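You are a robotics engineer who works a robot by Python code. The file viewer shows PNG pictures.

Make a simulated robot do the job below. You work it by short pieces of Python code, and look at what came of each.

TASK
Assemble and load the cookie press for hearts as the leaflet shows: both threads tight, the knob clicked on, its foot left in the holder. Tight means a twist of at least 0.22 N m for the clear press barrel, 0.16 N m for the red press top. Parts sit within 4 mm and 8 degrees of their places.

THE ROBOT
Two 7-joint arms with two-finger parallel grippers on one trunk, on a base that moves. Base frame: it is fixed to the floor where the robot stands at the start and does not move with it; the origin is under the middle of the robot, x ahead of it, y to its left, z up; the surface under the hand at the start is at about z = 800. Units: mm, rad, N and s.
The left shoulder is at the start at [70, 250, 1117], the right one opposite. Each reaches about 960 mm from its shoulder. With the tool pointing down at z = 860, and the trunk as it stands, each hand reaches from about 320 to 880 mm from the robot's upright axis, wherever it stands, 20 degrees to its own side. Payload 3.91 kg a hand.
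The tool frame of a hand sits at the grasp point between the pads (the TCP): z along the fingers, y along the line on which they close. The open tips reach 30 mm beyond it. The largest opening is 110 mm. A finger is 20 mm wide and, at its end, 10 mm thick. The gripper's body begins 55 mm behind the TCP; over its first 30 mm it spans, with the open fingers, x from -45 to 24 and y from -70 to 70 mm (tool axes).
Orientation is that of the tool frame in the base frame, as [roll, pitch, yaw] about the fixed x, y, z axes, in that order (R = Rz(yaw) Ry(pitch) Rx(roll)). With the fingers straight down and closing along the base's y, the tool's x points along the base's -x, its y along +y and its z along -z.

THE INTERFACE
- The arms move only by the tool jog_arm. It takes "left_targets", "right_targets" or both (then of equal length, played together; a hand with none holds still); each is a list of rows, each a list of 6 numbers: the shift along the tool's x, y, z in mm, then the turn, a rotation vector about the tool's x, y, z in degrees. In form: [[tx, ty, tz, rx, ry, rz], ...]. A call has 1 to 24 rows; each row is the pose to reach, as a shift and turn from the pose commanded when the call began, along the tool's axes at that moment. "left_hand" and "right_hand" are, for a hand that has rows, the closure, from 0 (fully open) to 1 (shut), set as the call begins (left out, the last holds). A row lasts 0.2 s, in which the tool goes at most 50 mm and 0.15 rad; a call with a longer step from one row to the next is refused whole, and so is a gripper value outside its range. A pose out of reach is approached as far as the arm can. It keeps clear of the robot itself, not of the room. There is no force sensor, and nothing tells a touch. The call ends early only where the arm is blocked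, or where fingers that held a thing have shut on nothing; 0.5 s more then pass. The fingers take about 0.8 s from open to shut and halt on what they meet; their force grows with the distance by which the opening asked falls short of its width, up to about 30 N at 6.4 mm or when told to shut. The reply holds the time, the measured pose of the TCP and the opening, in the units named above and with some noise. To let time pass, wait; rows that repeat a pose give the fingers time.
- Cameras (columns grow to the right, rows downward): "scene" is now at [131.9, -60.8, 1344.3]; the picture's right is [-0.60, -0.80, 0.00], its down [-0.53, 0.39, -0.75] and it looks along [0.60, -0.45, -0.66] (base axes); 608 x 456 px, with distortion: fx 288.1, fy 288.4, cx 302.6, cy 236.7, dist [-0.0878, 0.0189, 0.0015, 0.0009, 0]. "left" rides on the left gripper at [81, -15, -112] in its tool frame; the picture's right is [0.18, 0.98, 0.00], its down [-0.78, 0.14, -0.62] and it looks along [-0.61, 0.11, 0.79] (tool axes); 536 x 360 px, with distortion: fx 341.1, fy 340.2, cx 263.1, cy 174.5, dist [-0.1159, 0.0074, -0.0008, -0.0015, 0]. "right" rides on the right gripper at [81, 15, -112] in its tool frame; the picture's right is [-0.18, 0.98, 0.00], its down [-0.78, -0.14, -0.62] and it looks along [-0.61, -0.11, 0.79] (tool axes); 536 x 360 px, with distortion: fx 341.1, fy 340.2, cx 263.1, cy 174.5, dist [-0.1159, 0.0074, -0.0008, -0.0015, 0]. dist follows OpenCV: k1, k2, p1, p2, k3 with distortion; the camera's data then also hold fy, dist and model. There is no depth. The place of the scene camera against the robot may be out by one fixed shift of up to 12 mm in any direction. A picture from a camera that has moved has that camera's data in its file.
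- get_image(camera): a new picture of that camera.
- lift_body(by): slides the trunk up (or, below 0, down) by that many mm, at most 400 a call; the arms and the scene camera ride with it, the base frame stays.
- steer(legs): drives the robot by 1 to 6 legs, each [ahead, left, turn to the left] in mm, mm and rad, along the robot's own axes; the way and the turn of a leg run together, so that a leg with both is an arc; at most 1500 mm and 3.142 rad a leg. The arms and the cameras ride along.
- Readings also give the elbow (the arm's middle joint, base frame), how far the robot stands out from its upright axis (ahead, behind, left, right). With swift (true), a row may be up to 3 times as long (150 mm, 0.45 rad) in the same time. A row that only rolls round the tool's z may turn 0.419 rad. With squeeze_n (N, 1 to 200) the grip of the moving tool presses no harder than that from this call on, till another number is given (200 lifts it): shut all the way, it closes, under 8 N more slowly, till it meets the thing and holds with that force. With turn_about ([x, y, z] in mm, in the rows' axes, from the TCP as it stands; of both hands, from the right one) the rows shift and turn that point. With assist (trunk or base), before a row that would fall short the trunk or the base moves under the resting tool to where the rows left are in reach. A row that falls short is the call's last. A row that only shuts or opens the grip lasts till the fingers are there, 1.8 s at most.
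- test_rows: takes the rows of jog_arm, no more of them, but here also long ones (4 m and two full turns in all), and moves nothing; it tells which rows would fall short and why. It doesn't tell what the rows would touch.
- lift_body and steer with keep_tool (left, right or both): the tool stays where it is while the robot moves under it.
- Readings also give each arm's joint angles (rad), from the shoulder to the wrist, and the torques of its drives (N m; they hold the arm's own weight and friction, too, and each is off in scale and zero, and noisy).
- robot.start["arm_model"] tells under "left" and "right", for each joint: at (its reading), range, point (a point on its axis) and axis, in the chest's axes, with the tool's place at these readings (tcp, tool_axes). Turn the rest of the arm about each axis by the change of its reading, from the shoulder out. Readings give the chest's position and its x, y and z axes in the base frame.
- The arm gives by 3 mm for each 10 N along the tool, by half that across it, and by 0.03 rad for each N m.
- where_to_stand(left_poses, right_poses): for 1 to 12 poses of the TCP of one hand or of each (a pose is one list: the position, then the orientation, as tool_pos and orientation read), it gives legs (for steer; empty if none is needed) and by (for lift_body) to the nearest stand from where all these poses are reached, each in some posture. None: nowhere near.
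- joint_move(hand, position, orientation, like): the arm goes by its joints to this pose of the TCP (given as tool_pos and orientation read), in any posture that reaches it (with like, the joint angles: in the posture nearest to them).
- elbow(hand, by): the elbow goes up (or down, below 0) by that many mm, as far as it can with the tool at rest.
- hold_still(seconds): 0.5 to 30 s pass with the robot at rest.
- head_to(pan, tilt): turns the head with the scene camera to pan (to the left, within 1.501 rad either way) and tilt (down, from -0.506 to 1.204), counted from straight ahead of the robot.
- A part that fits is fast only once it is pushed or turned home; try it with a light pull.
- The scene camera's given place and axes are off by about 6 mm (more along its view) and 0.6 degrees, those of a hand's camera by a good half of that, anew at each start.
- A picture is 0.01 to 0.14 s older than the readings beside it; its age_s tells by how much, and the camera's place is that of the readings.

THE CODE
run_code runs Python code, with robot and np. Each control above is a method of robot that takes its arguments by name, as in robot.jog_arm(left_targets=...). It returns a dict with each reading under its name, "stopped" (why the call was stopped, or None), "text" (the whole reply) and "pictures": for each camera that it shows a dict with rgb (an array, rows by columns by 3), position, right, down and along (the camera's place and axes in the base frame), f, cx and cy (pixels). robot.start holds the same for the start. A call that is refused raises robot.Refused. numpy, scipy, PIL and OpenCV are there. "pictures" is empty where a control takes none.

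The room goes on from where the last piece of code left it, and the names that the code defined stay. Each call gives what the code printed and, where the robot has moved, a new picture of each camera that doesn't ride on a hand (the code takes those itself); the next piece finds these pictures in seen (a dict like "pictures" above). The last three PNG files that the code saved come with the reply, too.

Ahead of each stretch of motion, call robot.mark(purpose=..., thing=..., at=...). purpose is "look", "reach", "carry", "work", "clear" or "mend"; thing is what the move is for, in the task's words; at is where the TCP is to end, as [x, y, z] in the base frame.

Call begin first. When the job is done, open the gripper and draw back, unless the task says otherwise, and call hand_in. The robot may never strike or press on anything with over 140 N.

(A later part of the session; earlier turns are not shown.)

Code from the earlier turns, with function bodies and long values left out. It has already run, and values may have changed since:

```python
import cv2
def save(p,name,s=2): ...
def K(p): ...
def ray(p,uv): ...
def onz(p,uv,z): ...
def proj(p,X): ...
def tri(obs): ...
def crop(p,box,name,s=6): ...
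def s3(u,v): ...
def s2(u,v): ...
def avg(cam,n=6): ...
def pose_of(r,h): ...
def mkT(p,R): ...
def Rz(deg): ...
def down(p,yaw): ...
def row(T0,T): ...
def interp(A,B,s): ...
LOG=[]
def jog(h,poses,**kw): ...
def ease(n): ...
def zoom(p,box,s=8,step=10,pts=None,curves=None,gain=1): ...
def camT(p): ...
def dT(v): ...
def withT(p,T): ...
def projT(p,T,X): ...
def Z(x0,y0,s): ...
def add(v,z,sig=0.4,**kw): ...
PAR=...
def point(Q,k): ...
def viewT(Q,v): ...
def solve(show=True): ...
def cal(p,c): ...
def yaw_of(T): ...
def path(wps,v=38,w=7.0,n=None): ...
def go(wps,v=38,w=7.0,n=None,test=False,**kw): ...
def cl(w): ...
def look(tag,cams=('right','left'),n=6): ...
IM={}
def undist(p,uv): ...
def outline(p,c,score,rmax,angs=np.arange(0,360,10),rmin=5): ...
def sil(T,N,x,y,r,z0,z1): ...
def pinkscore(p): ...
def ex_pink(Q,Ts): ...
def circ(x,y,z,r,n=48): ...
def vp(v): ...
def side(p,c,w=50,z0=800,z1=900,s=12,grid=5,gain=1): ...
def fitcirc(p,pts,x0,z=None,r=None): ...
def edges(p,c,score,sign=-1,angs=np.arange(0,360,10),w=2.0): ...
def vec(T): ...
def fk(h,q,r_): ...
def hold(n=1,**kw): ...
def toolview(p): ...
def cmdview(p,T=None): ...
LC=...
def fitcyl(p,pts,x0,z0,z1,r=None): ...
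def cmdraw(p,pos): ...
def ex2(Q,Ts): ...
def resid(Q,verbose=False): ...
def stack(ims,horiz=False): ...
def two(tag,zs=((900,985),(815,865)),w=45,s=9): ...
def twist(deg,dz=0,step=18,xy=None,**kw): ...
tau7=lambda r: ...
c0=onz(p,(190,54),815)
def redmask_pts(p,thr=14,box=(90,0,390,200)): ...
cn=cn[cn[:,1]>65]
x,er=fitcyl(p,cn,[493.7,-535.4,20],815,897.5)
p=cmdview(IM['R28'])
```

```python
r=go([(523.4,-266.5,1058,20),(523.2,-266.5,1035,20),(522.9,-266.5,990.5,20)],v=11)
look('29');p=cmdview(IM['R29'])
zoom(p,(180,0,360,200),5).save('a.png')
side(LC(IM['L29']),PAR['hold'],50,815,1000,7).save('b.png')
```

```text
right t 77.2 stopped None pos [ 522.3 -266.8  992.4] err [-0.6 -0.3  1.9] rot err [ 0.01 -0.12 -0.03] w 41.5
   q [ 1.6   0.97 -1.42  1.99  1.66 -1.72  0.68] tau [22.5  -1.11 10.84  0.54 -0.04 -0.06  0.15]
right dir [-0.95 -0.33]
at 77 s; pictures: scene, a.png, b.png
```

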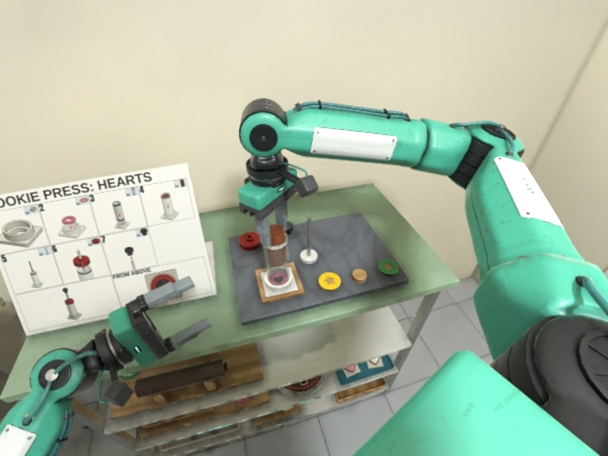

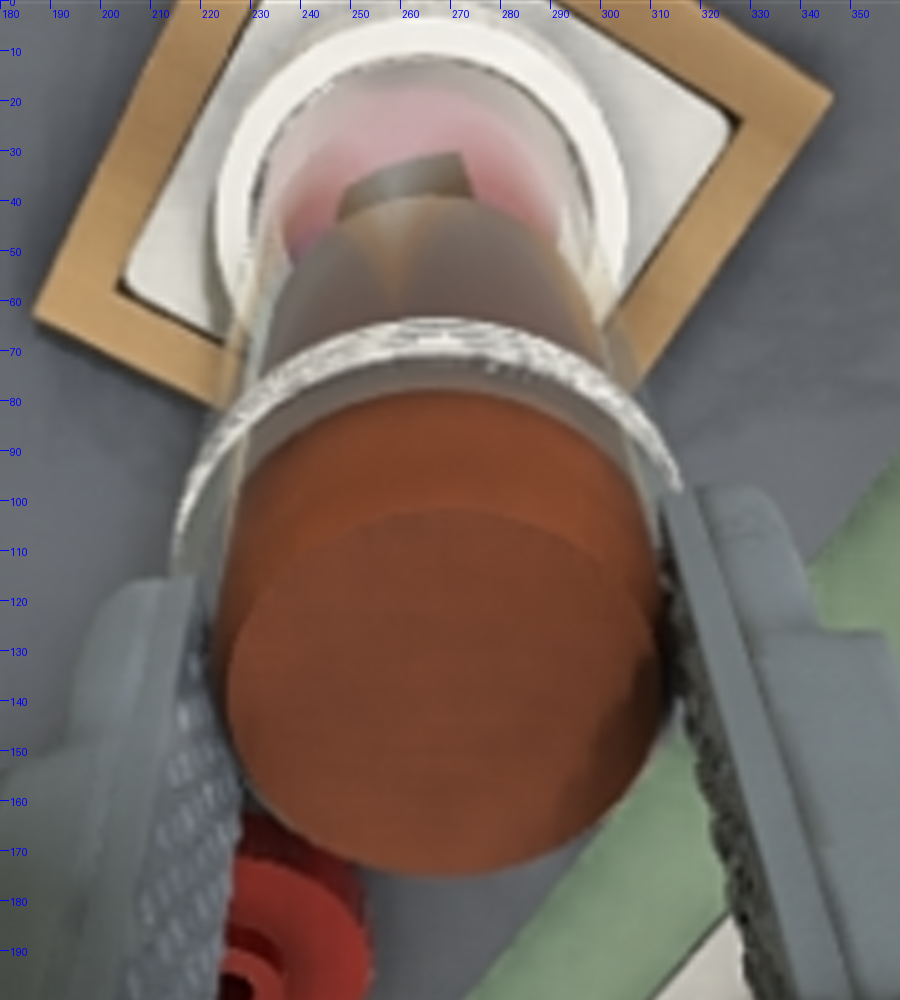

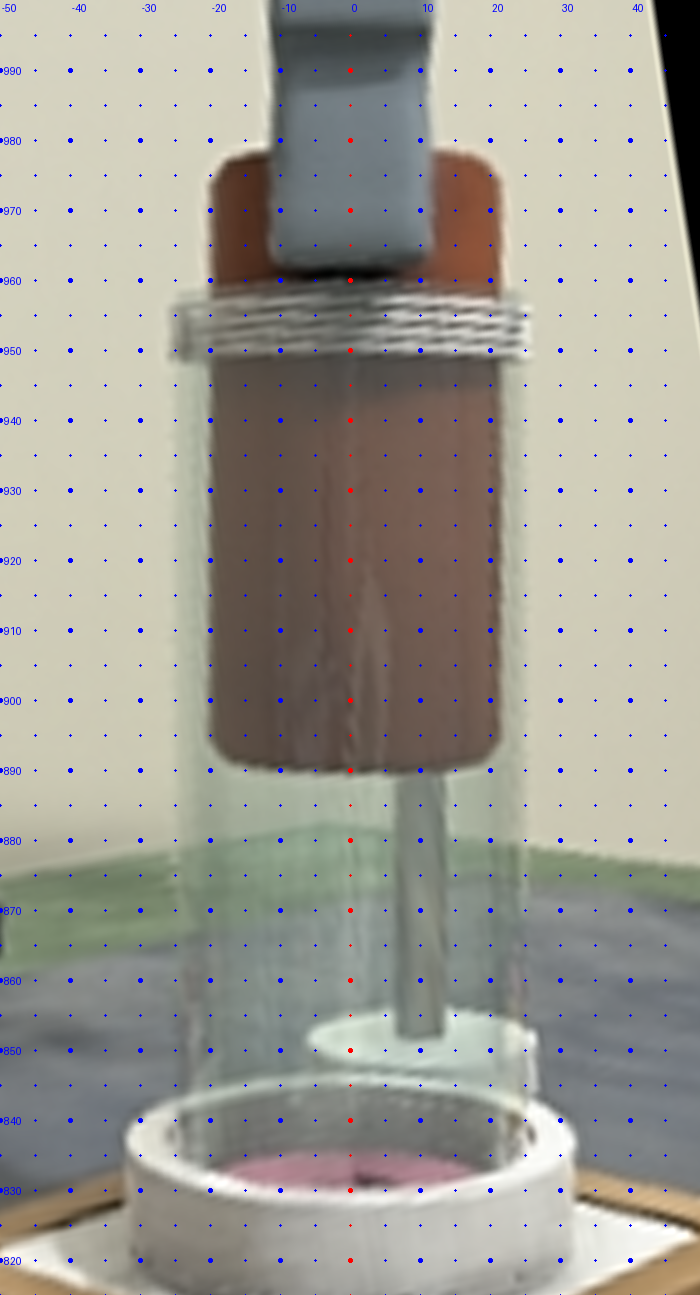

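```python
robot.mark(purpose='clear',thing='dough',at=[522.9,-266.5,990.5])
r=hold(right_hand=cl(52))
look('30',('right','left','scene'),4)
side(LC(IM['L30']),PAR['hold'],50,815,1000,6).save('b.png')
zoom(IM['S30'],(220,180,420,330),5).save('a.png')
```

```text
right t 77.8 stopped None pos [ 522.6 -267.   992.6] err [-0.3 -0.5  2.1] rot err [ 0.12 -0.08 -0.03] w 51.5
   q [ 1.6   0.97 -1.42  1.99  1.66 -1.72  0.68] tau [21.6  -1.26  9.68  0.38  0.06  0.08  0.16]
right dir [-0.95 -0.33]
at 78 s; pictures: scene, b.png, a.png
```

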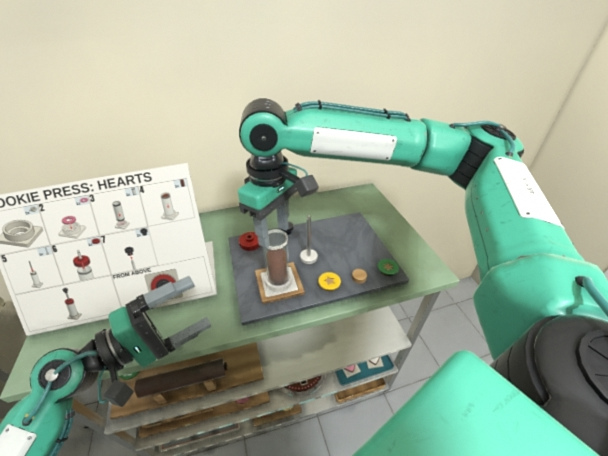

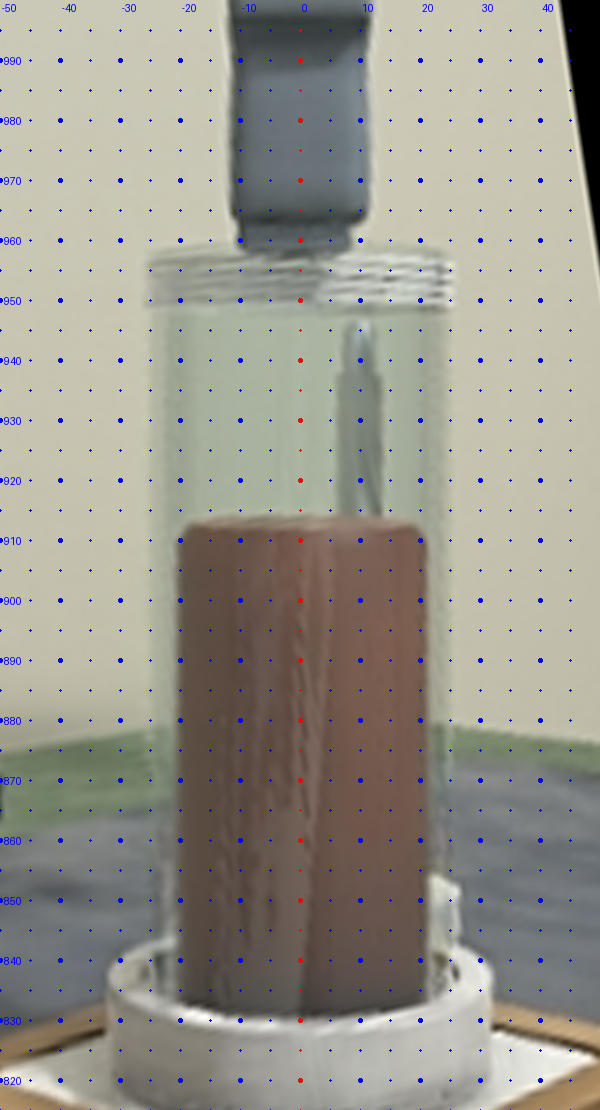

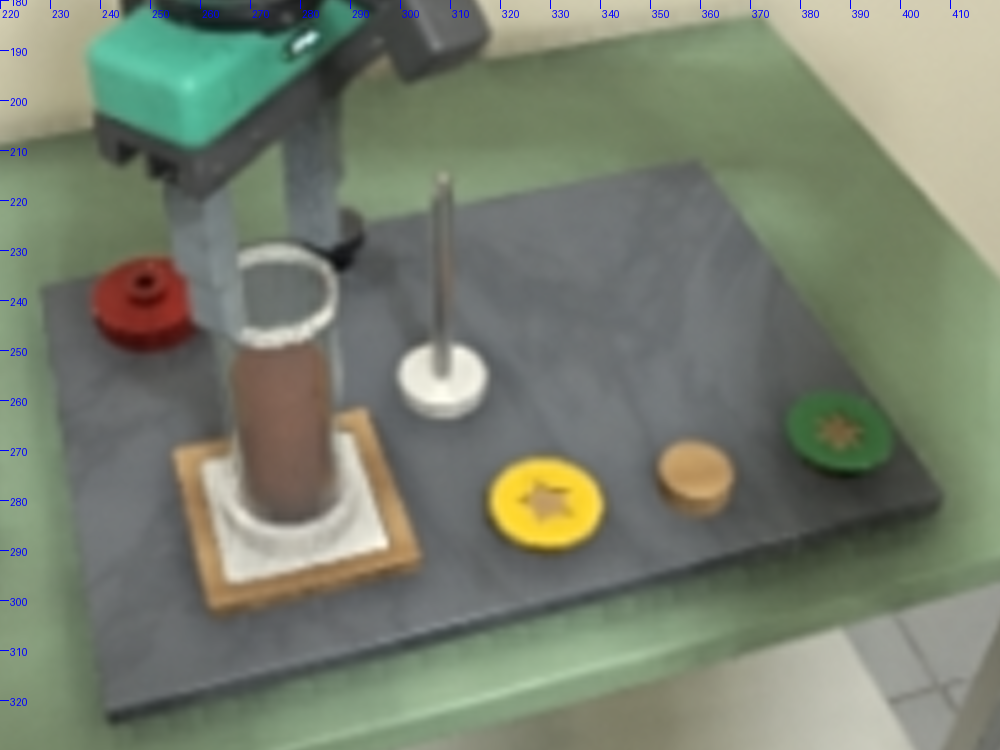

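```python
robot.mark(purpose='reach',thing='plunger',at=[544.6,-370.5,928])
r=go([(524,-273,1005,20),(540,-348,1008,20),(544.6,-370.5,990,20)],v=24,right_hand=cl(34))
look('31',('right',));p=cmdview(IM['R31'])
c=[544.6,-370.5,825,21.3]
e=edges(p,c,p['rgb'][...,1],-1,w=3,angs=np.arange(50,350,10));x,er=fitcirc(p,e,c,z=825);print(x,er)
zoom(p,(190,0,350,170),7,pts=np.vstack([e,proj(p,circ(544.6,-370.5,950,2.5,12)),proj(p,circ(544.6,-370.5,938,4.5,12))]),gain=1.0).save('a.png')
zoom(p,(0,0,536,260),3).save('b.png')
```

```text
right t 79.6 stopped None pos [ 544.5 -369.   990.7] err [-0.1  1.5  0.7] rot err [0.09 0.03 0.14] w 35.3
   q [ 1.61  1.13 -1.44  1.87  1.64 -1.73  0.4 ] tau [20.22 -1.99  9.76  1.02 -0.08  0.01  0.25]
[ 545.91 -371.44  825.     21.81] 0.6951726207777487
at 80 s; pictures: scene, a.png, b.png
```

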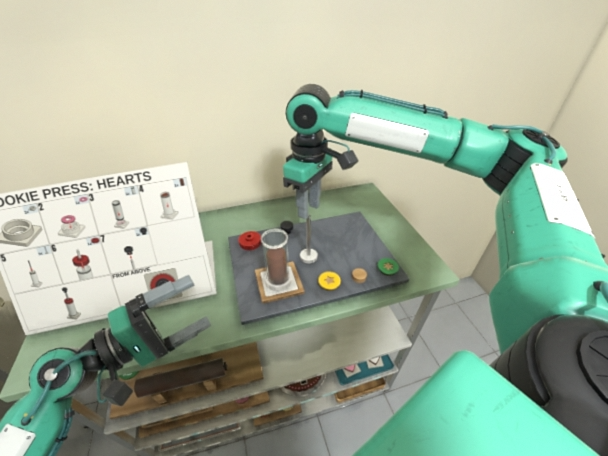

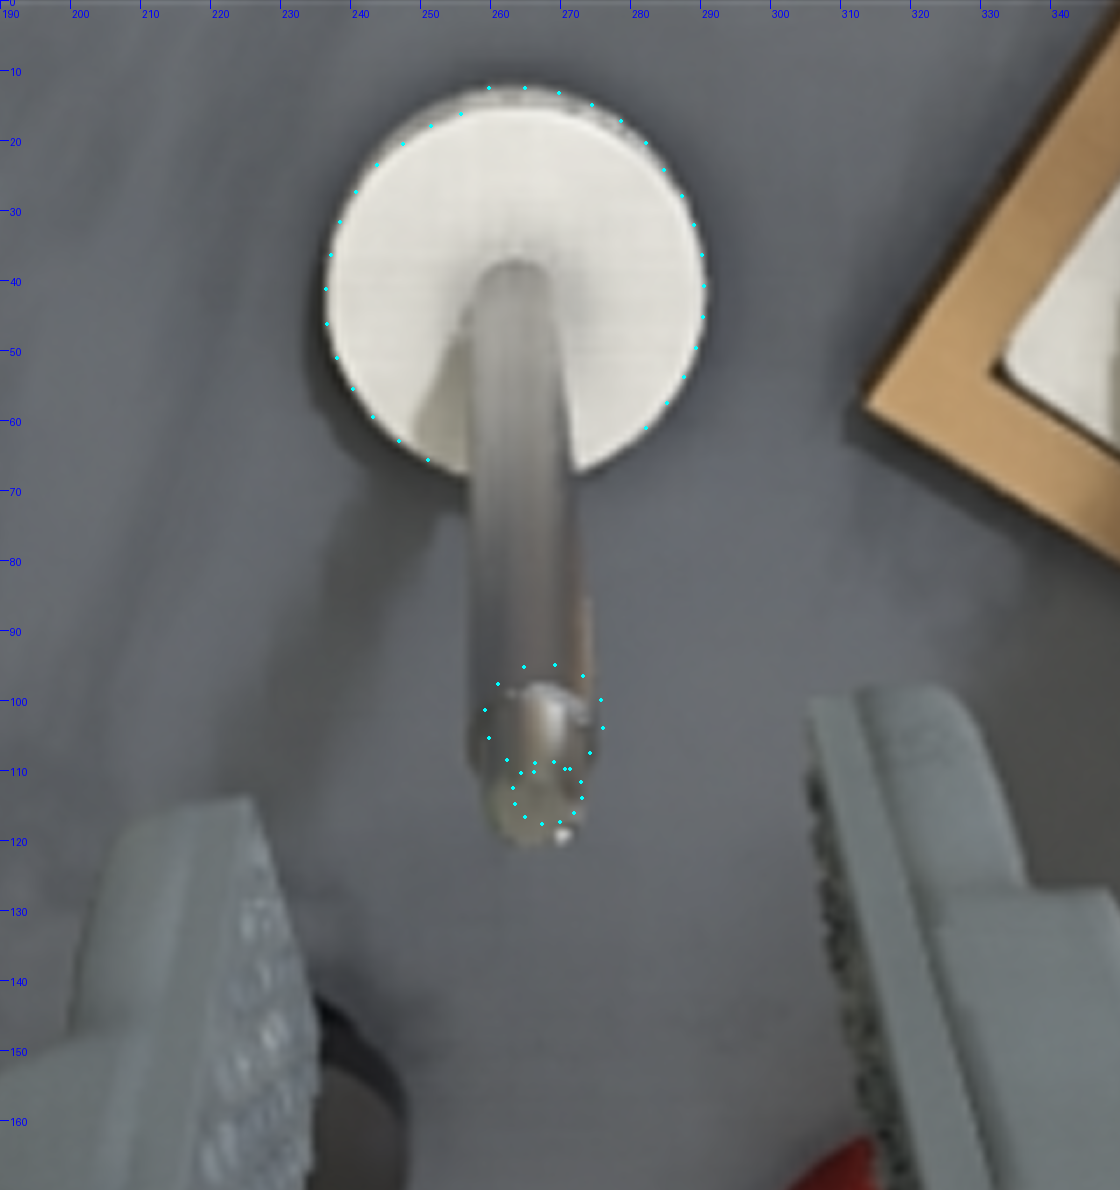

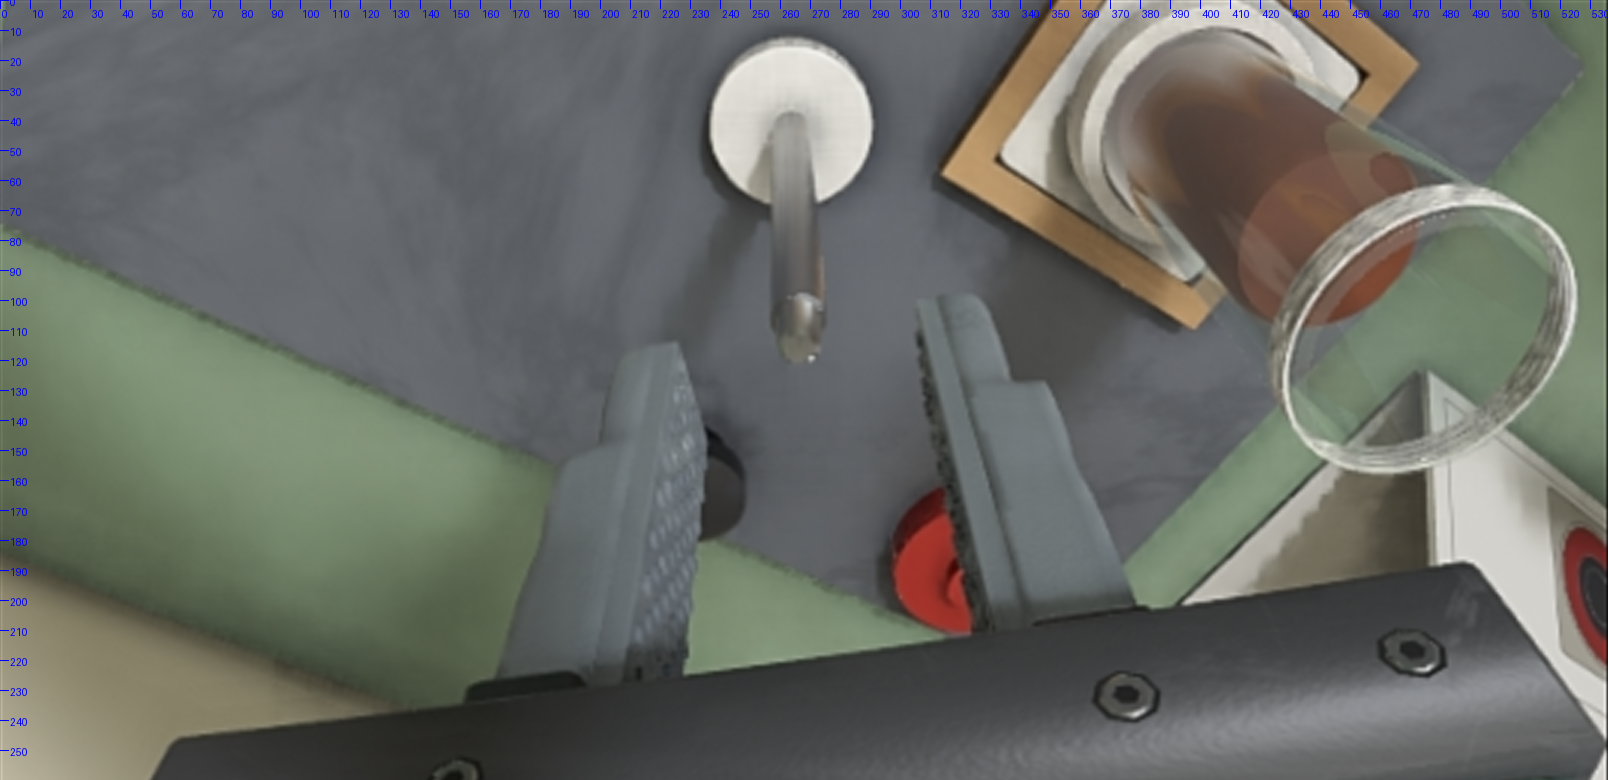

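```python
r=go([(545.6,-371,970,20),(545.6,-371,928,20)],v=18,right_hand=cl(26))
r=hold(right_hand=1,squeeze_n=15)
look('32',('right',),4)
if 6<r['right_width']<12:
    robot.mark(purpose='carry',thing='plunger',at=[523.2,-266.5,1026])
    r=go([(545.6,-370,1010,20),(541,-348,1086,20),(529,-293,1098,20),(523.3,-266.5,1081,20)],v=28)
    look('33');p=cmdview(IM['R33'])
    stack([zoom(IM['R32'],(210,0,330,200),6),zoom(p,(210,0,330,200),6,pts=np.vstack([proj(p,circ(523.3,-266.5,958.5,25.3))]))],True).save('a.png')
    side(LC(IM['L33']),PAR['hold'],45,930,1070,9).save('b.png')
```

```text
right t 80.7 stopped None pos [ 545.1 -369.8  927.9] err [-0.5  1.2 -0.1] rot err [-0.03 -0.01  0.14] w 25.9
   q [ 1.51  1.14 -1.48  1.88  1.55 -1.61  0.39] tau [20.13  0.84 10.34  1.22  0.06  0.06  0.12]
right t 81.9 stopped None pos [ 545.3 -370.6  929.8] err [-0.3  0.4  1.8] rot err [ 0.01 -0.12  0.14] w 9.5
   q [ 1.51  1.14 -1.48  1.88  1.55 -1.61  0.39] tau [18.88  0.47 10.05  0.76  0.01  0.    0.16]
right t 84.2 stopped None pos [ 523.5 -265.7 1081.3] err [0.2 0.8 0.3] rot err [-0.03 -0.19  0.09] w 9.4
   q [ 1.8   0.93 -1.44  1.92  1.81 -1.82  0.68] tau [21.6  -3.1  10.19 -0.68  0.03  0.    0.14]
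right dir [-0.95 -0.33]
at 84 s; pictures: scene, a.png, b.png
```

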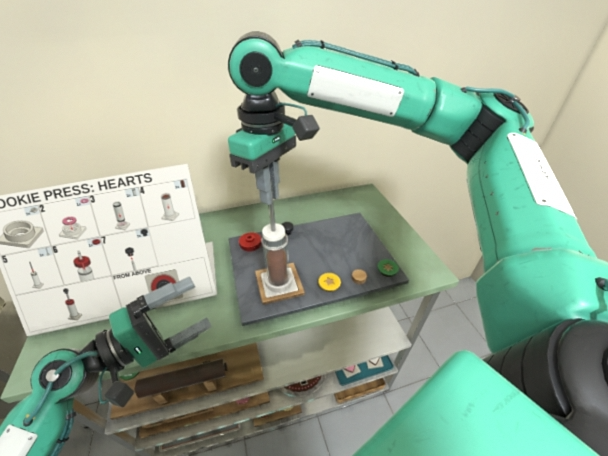

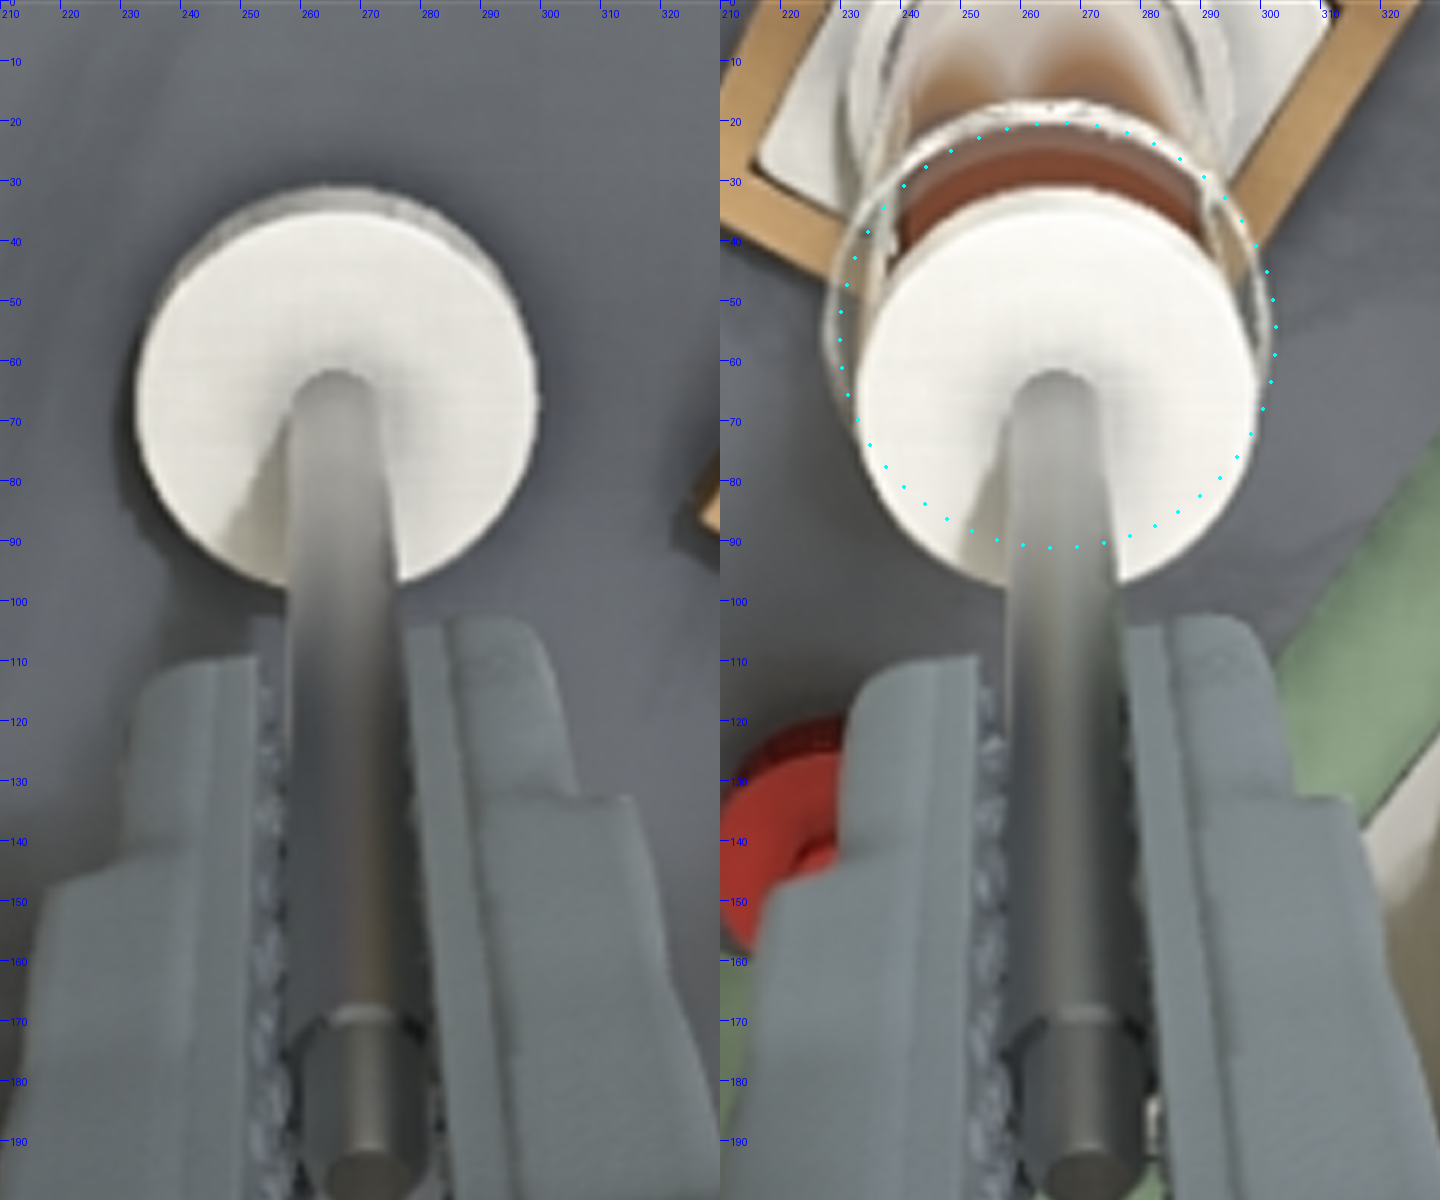

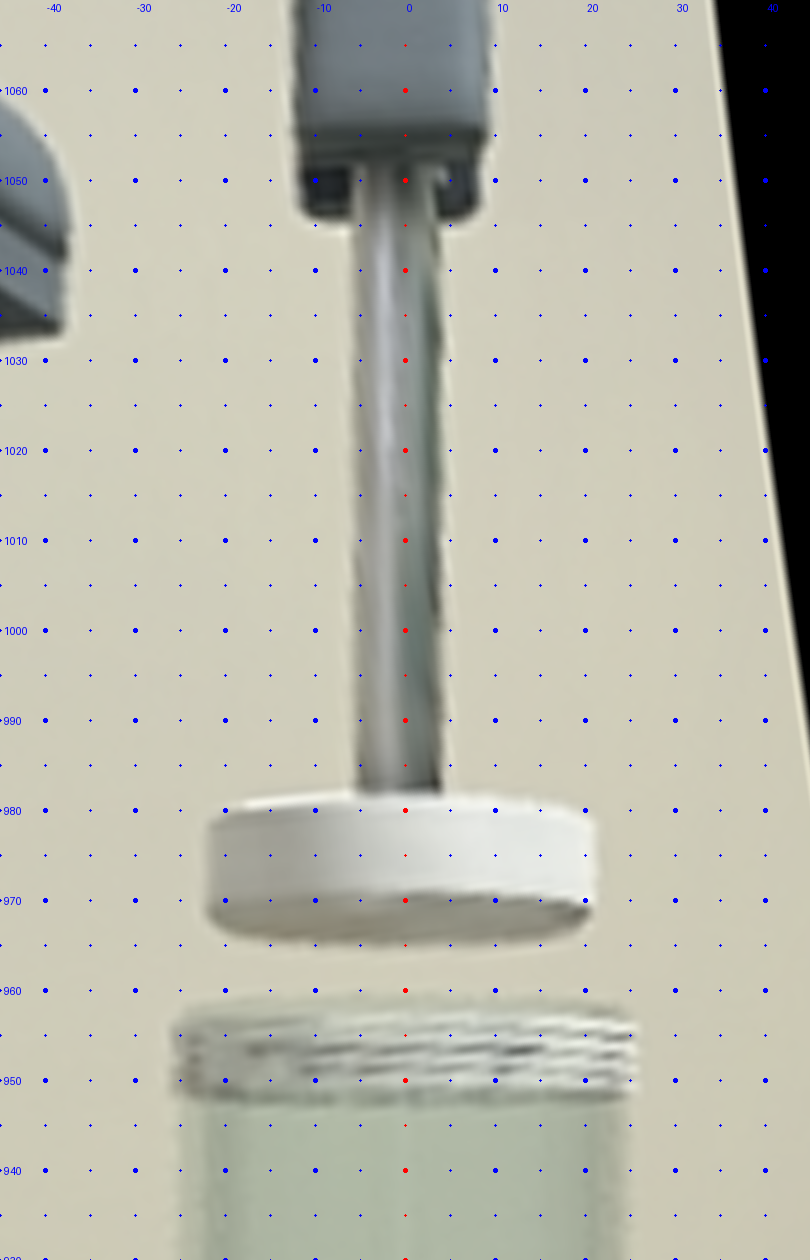

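```python
r=go([(523.1,-267.4,1074,20),(523.1,-267.4,1060,20),(523.1,-267.3,1025.6,20)],v=8)
look('34');p=cmdview(IM['R34'])
zoom(p,(190,0,350,200),5).save('a.png')
side(LC(IM['L34']),PAR['hold'],45,890,1020,9).save('b.png')
```

```text
right t 85.8 stopped None pos [ 522.8 -267.5 1028.4] err [-0.3 -0.2  2.8] rot err [ 0.01 -0.3   0.09] w 9.4
   q [ 1.71  0.96 -1.46  1.97  1.73 -1.74  0.67] tau [19.17 -1.54  8.6  -0.74  0.    0.13  0.17]
right dir [-0.95 -0.33]
at 86 s; pictures: scene, a.png, b.png
```

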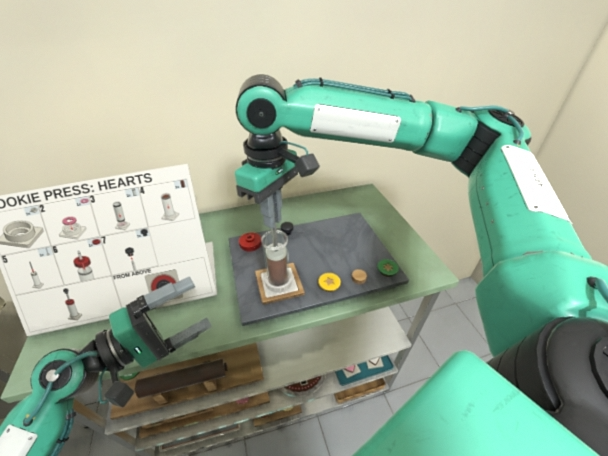

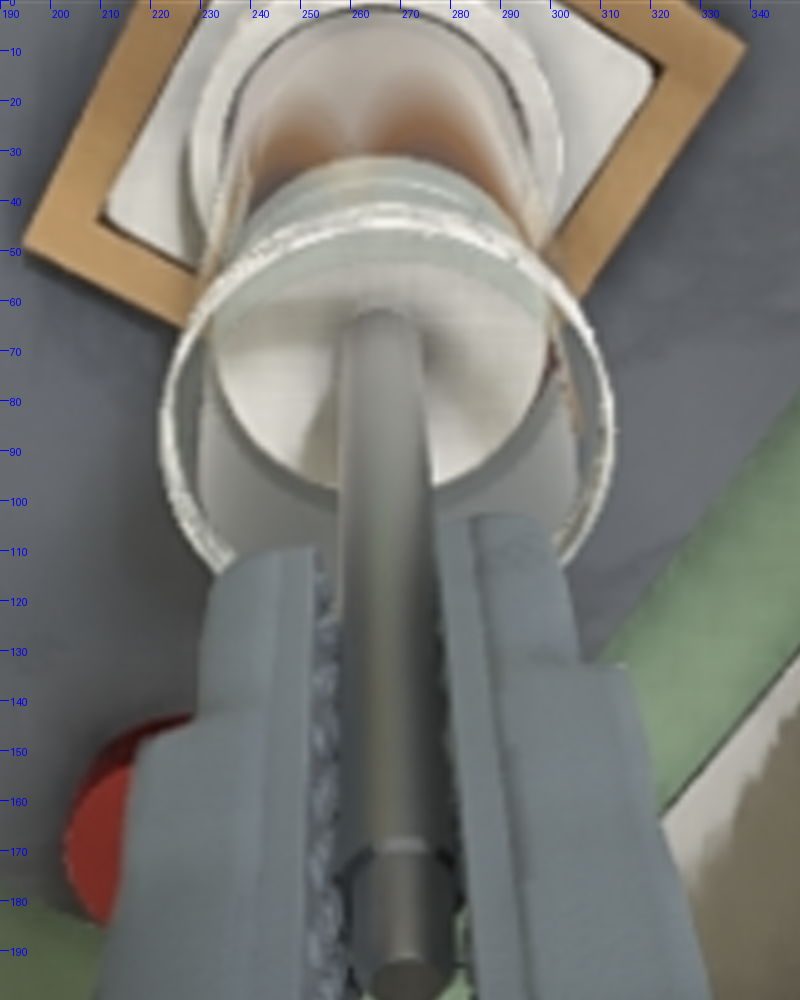

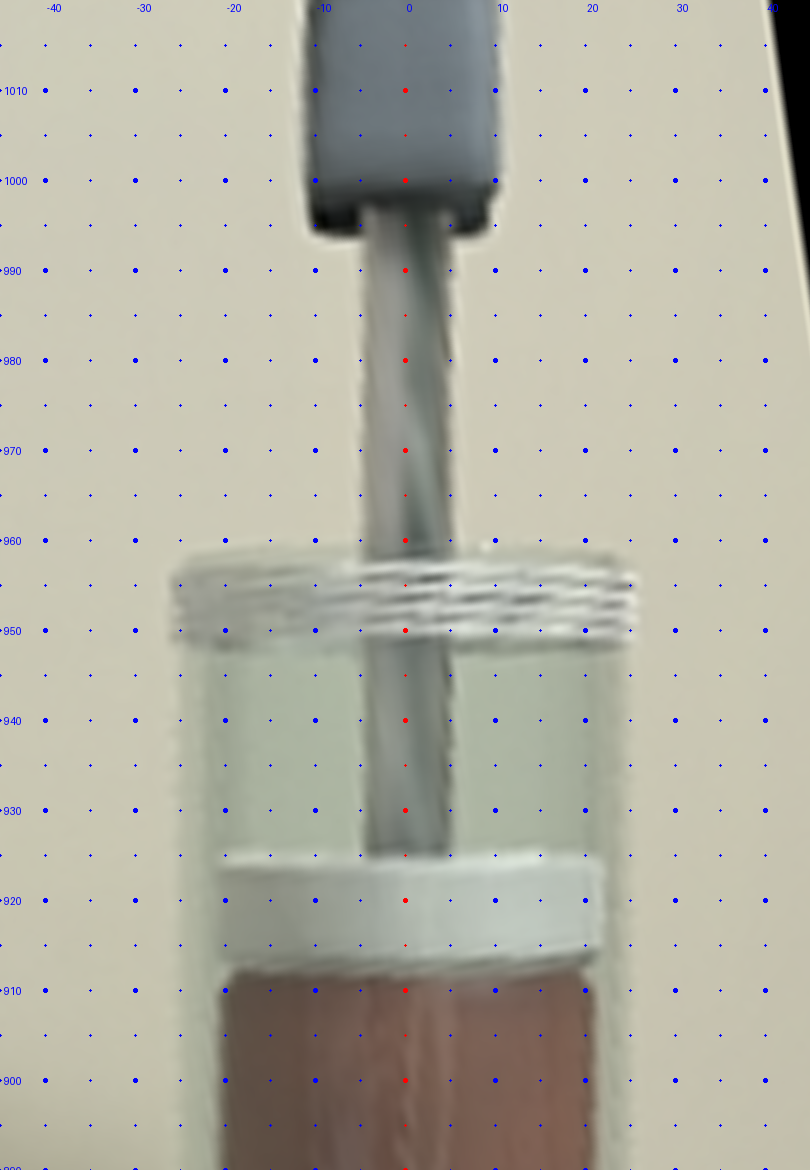

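```python
robot.mark(purpose='clear',thing='plunger',at=[523.1,-267.3,1025.6])
r=hold(right_hand=cl(44))
look('35',('right','left','scene'))
stack([two('35',((990,1100),),40,8),two('19_1',((895,1005),),60,8)],True).save('a.png')
two('19_0',((895,1010),),70,9).save('b.png')
side(LC(IM['L35']),PAR['red'],40,800,855,16).save('c.png')
```

```text
right t 86.8 stopped None pos [ 522.  -266.3 1026.2] err [-1.1  1.   0.6] rot err [ 0.09 -0.15  0.09] w 44.4
   q [ 1.71  0.96 -1.46  1.97  1.72 -1.74  0.67] tau [21.53 -2.25  9.82 -0.31  0.08  0.02  0.15]
right dir [-0.77 -0.63]
at 87 s; pictures: scene, a.png, b.png, c.png
```

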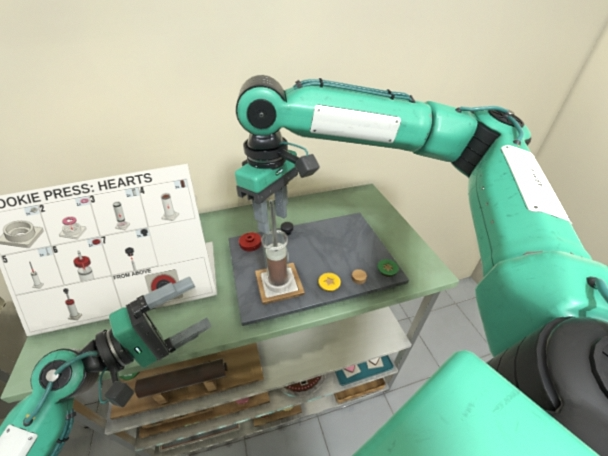

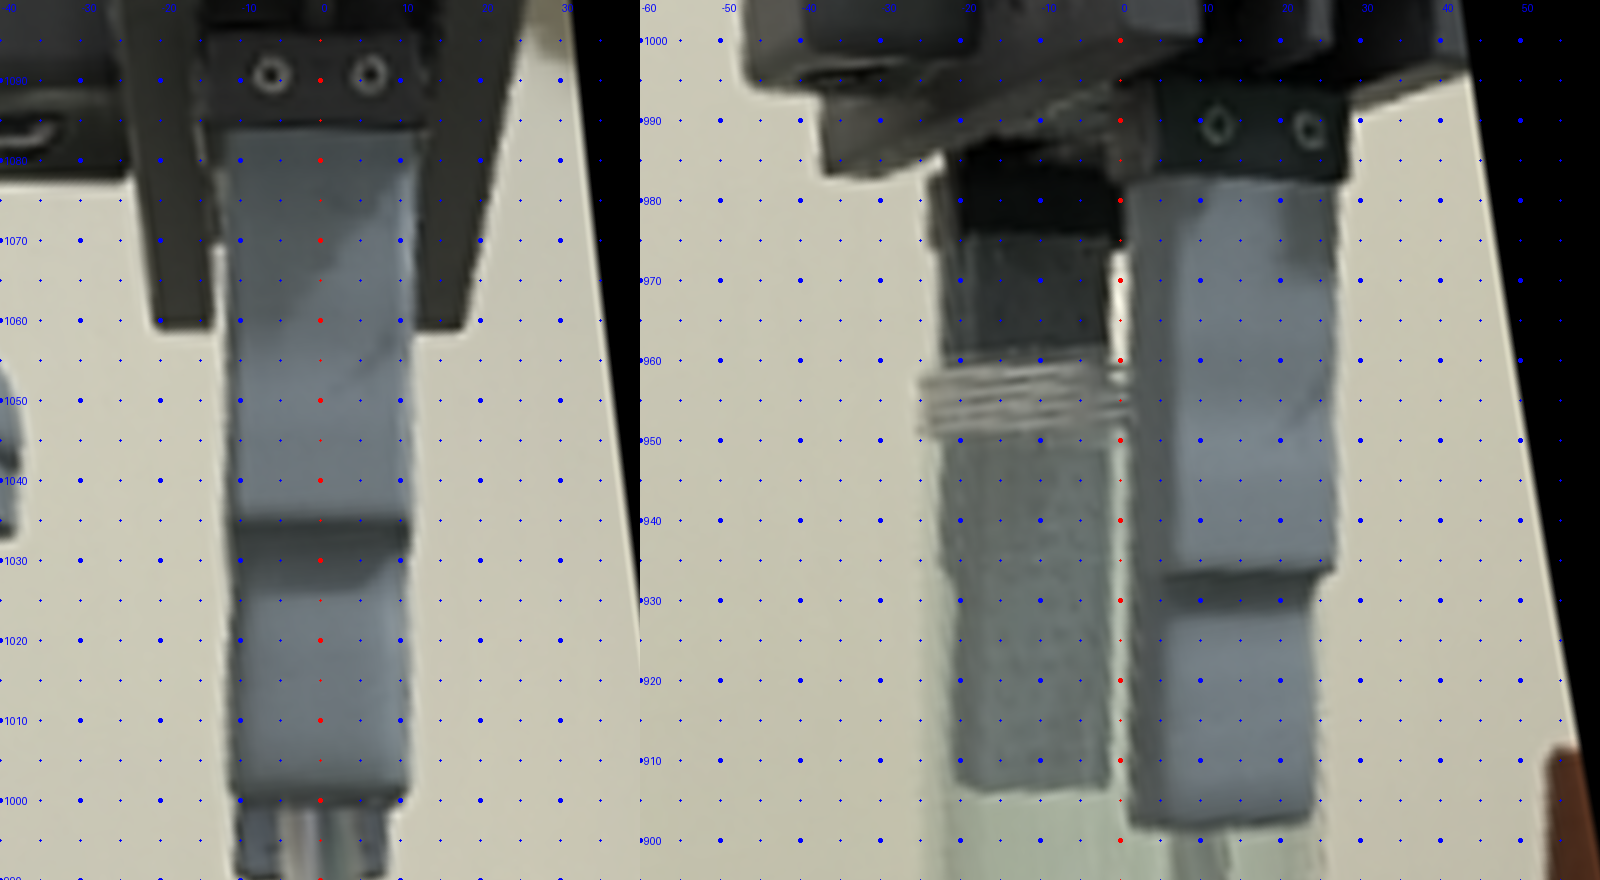

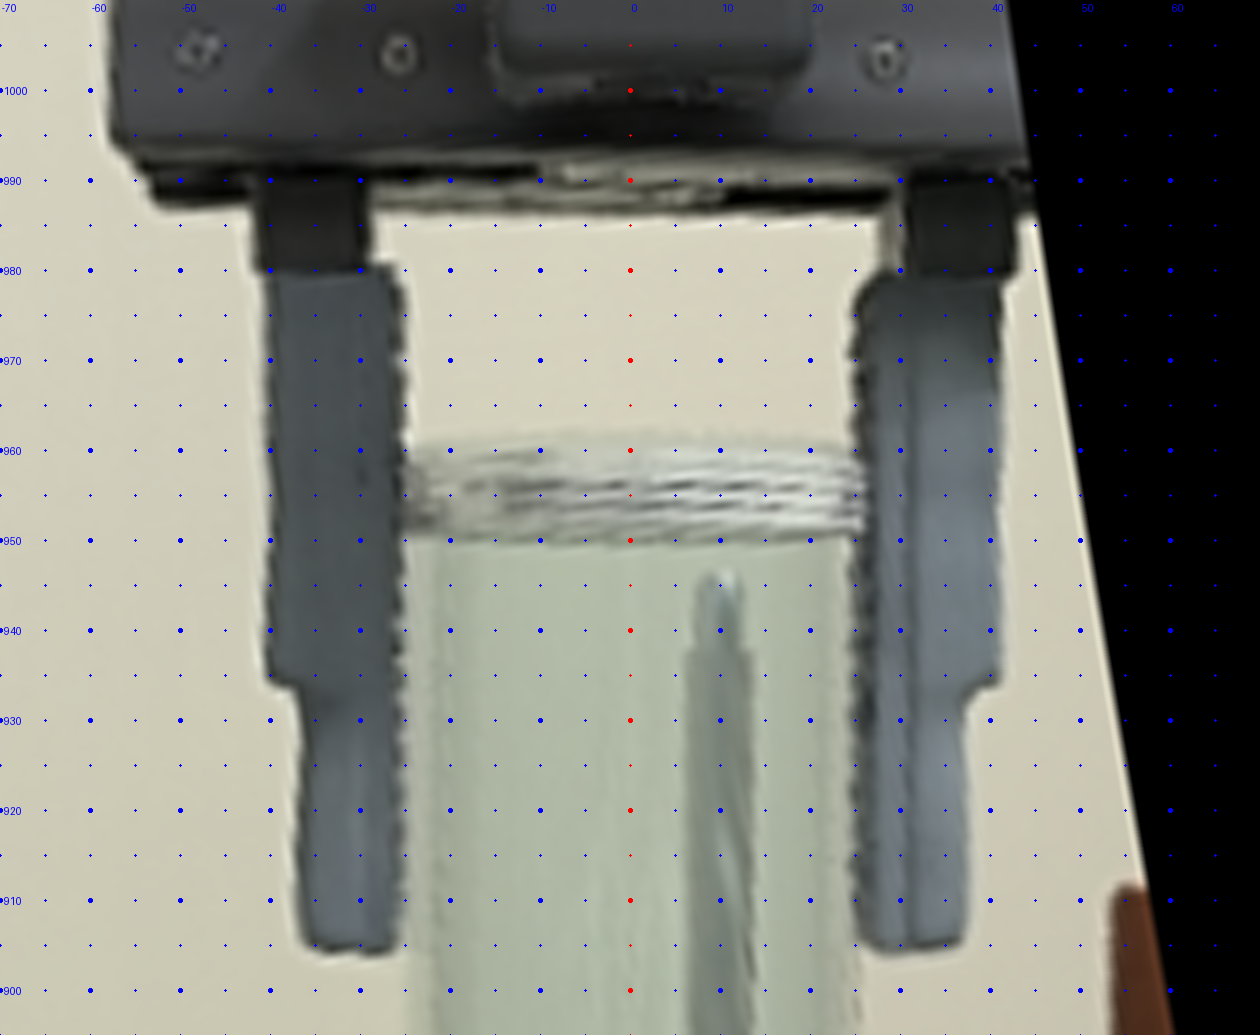

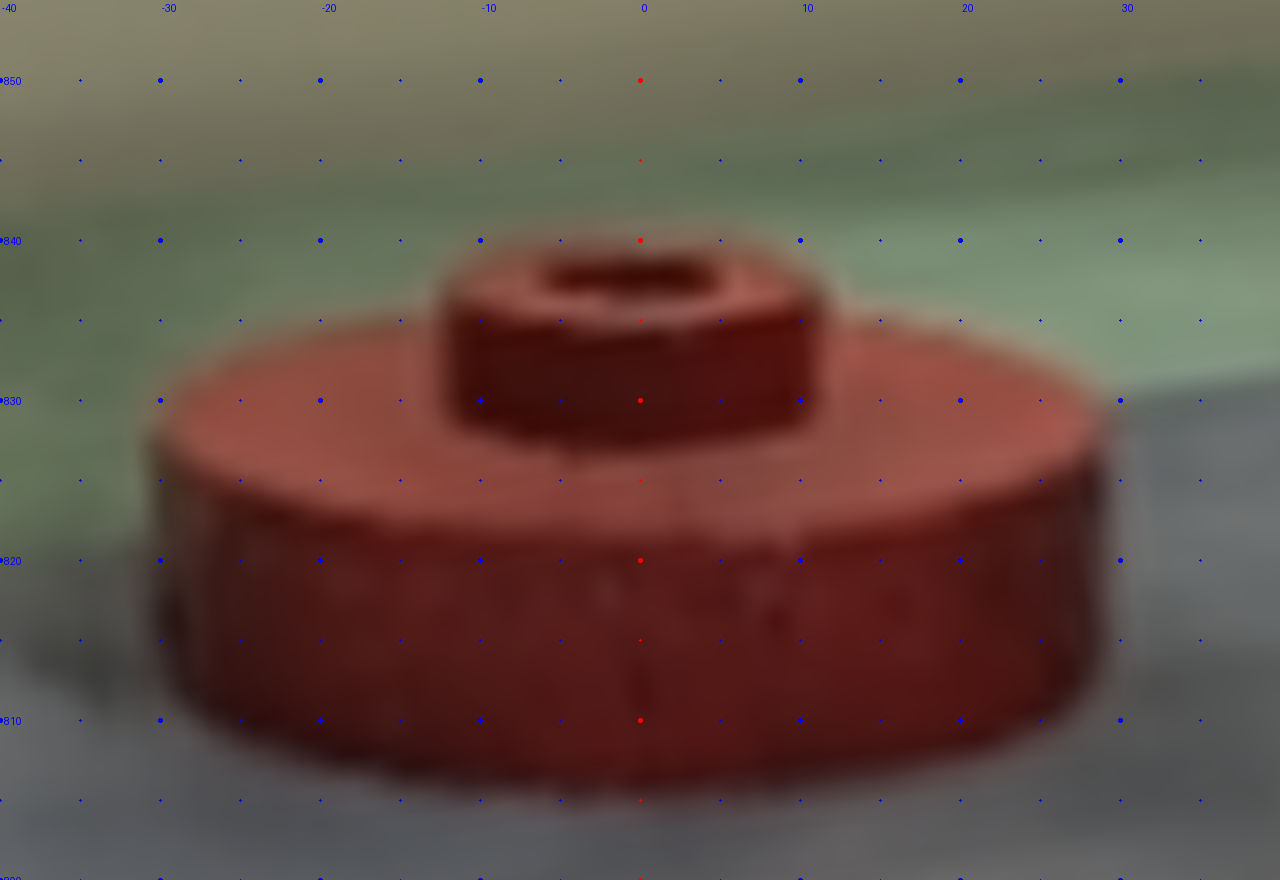

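```python
print(LOG[-1]['right_elbow'])
robot.mark(purpose='reach',thing='red press top',at=[683.5,-280.3,859.5])
r=go([(552,-260,1028,26),(610,-266,1020,50),(668,-278,965,78),(683.5,-280.3,890,90)],v=32)
print(r['right_elbow'])
look('36',('right','left','scene'));p=cmdview(IM['R36'])
zoom(p,(190,20,350,180),7,pts=np.vstack([proj(p,circ(683.5,-280.3,829.5,29.5)),proj(p,circ(683.5,-280.3,837.7,11.7,24))]),gain=1.2).save('a.png')
side(LC(IM['L36']),PAR['red'],45,800,880,10).save('b.png')
two('36',((890,1060),),40,8).save('c.png')
```

```text
[312.8, -567.8, 1152.2]
right t 89.7 stopped None pos [ 683.1 -279.4  891.1] err [-0.4  0.9  1.1] rot err [ 0.    0.26 -0.01] w 44.4
   q [ 1.5   0.72 -1.54  1.42  1.52 -1.54 -0.88] tau [27.48  0.41 10.28  1.99 -0.07  0.11  0.27]
[382.2, -500.5, 1094.1]
right dir [-0.77 -0.63]
at 90 s; pictures: scene, a.png, b.png, c.png
```

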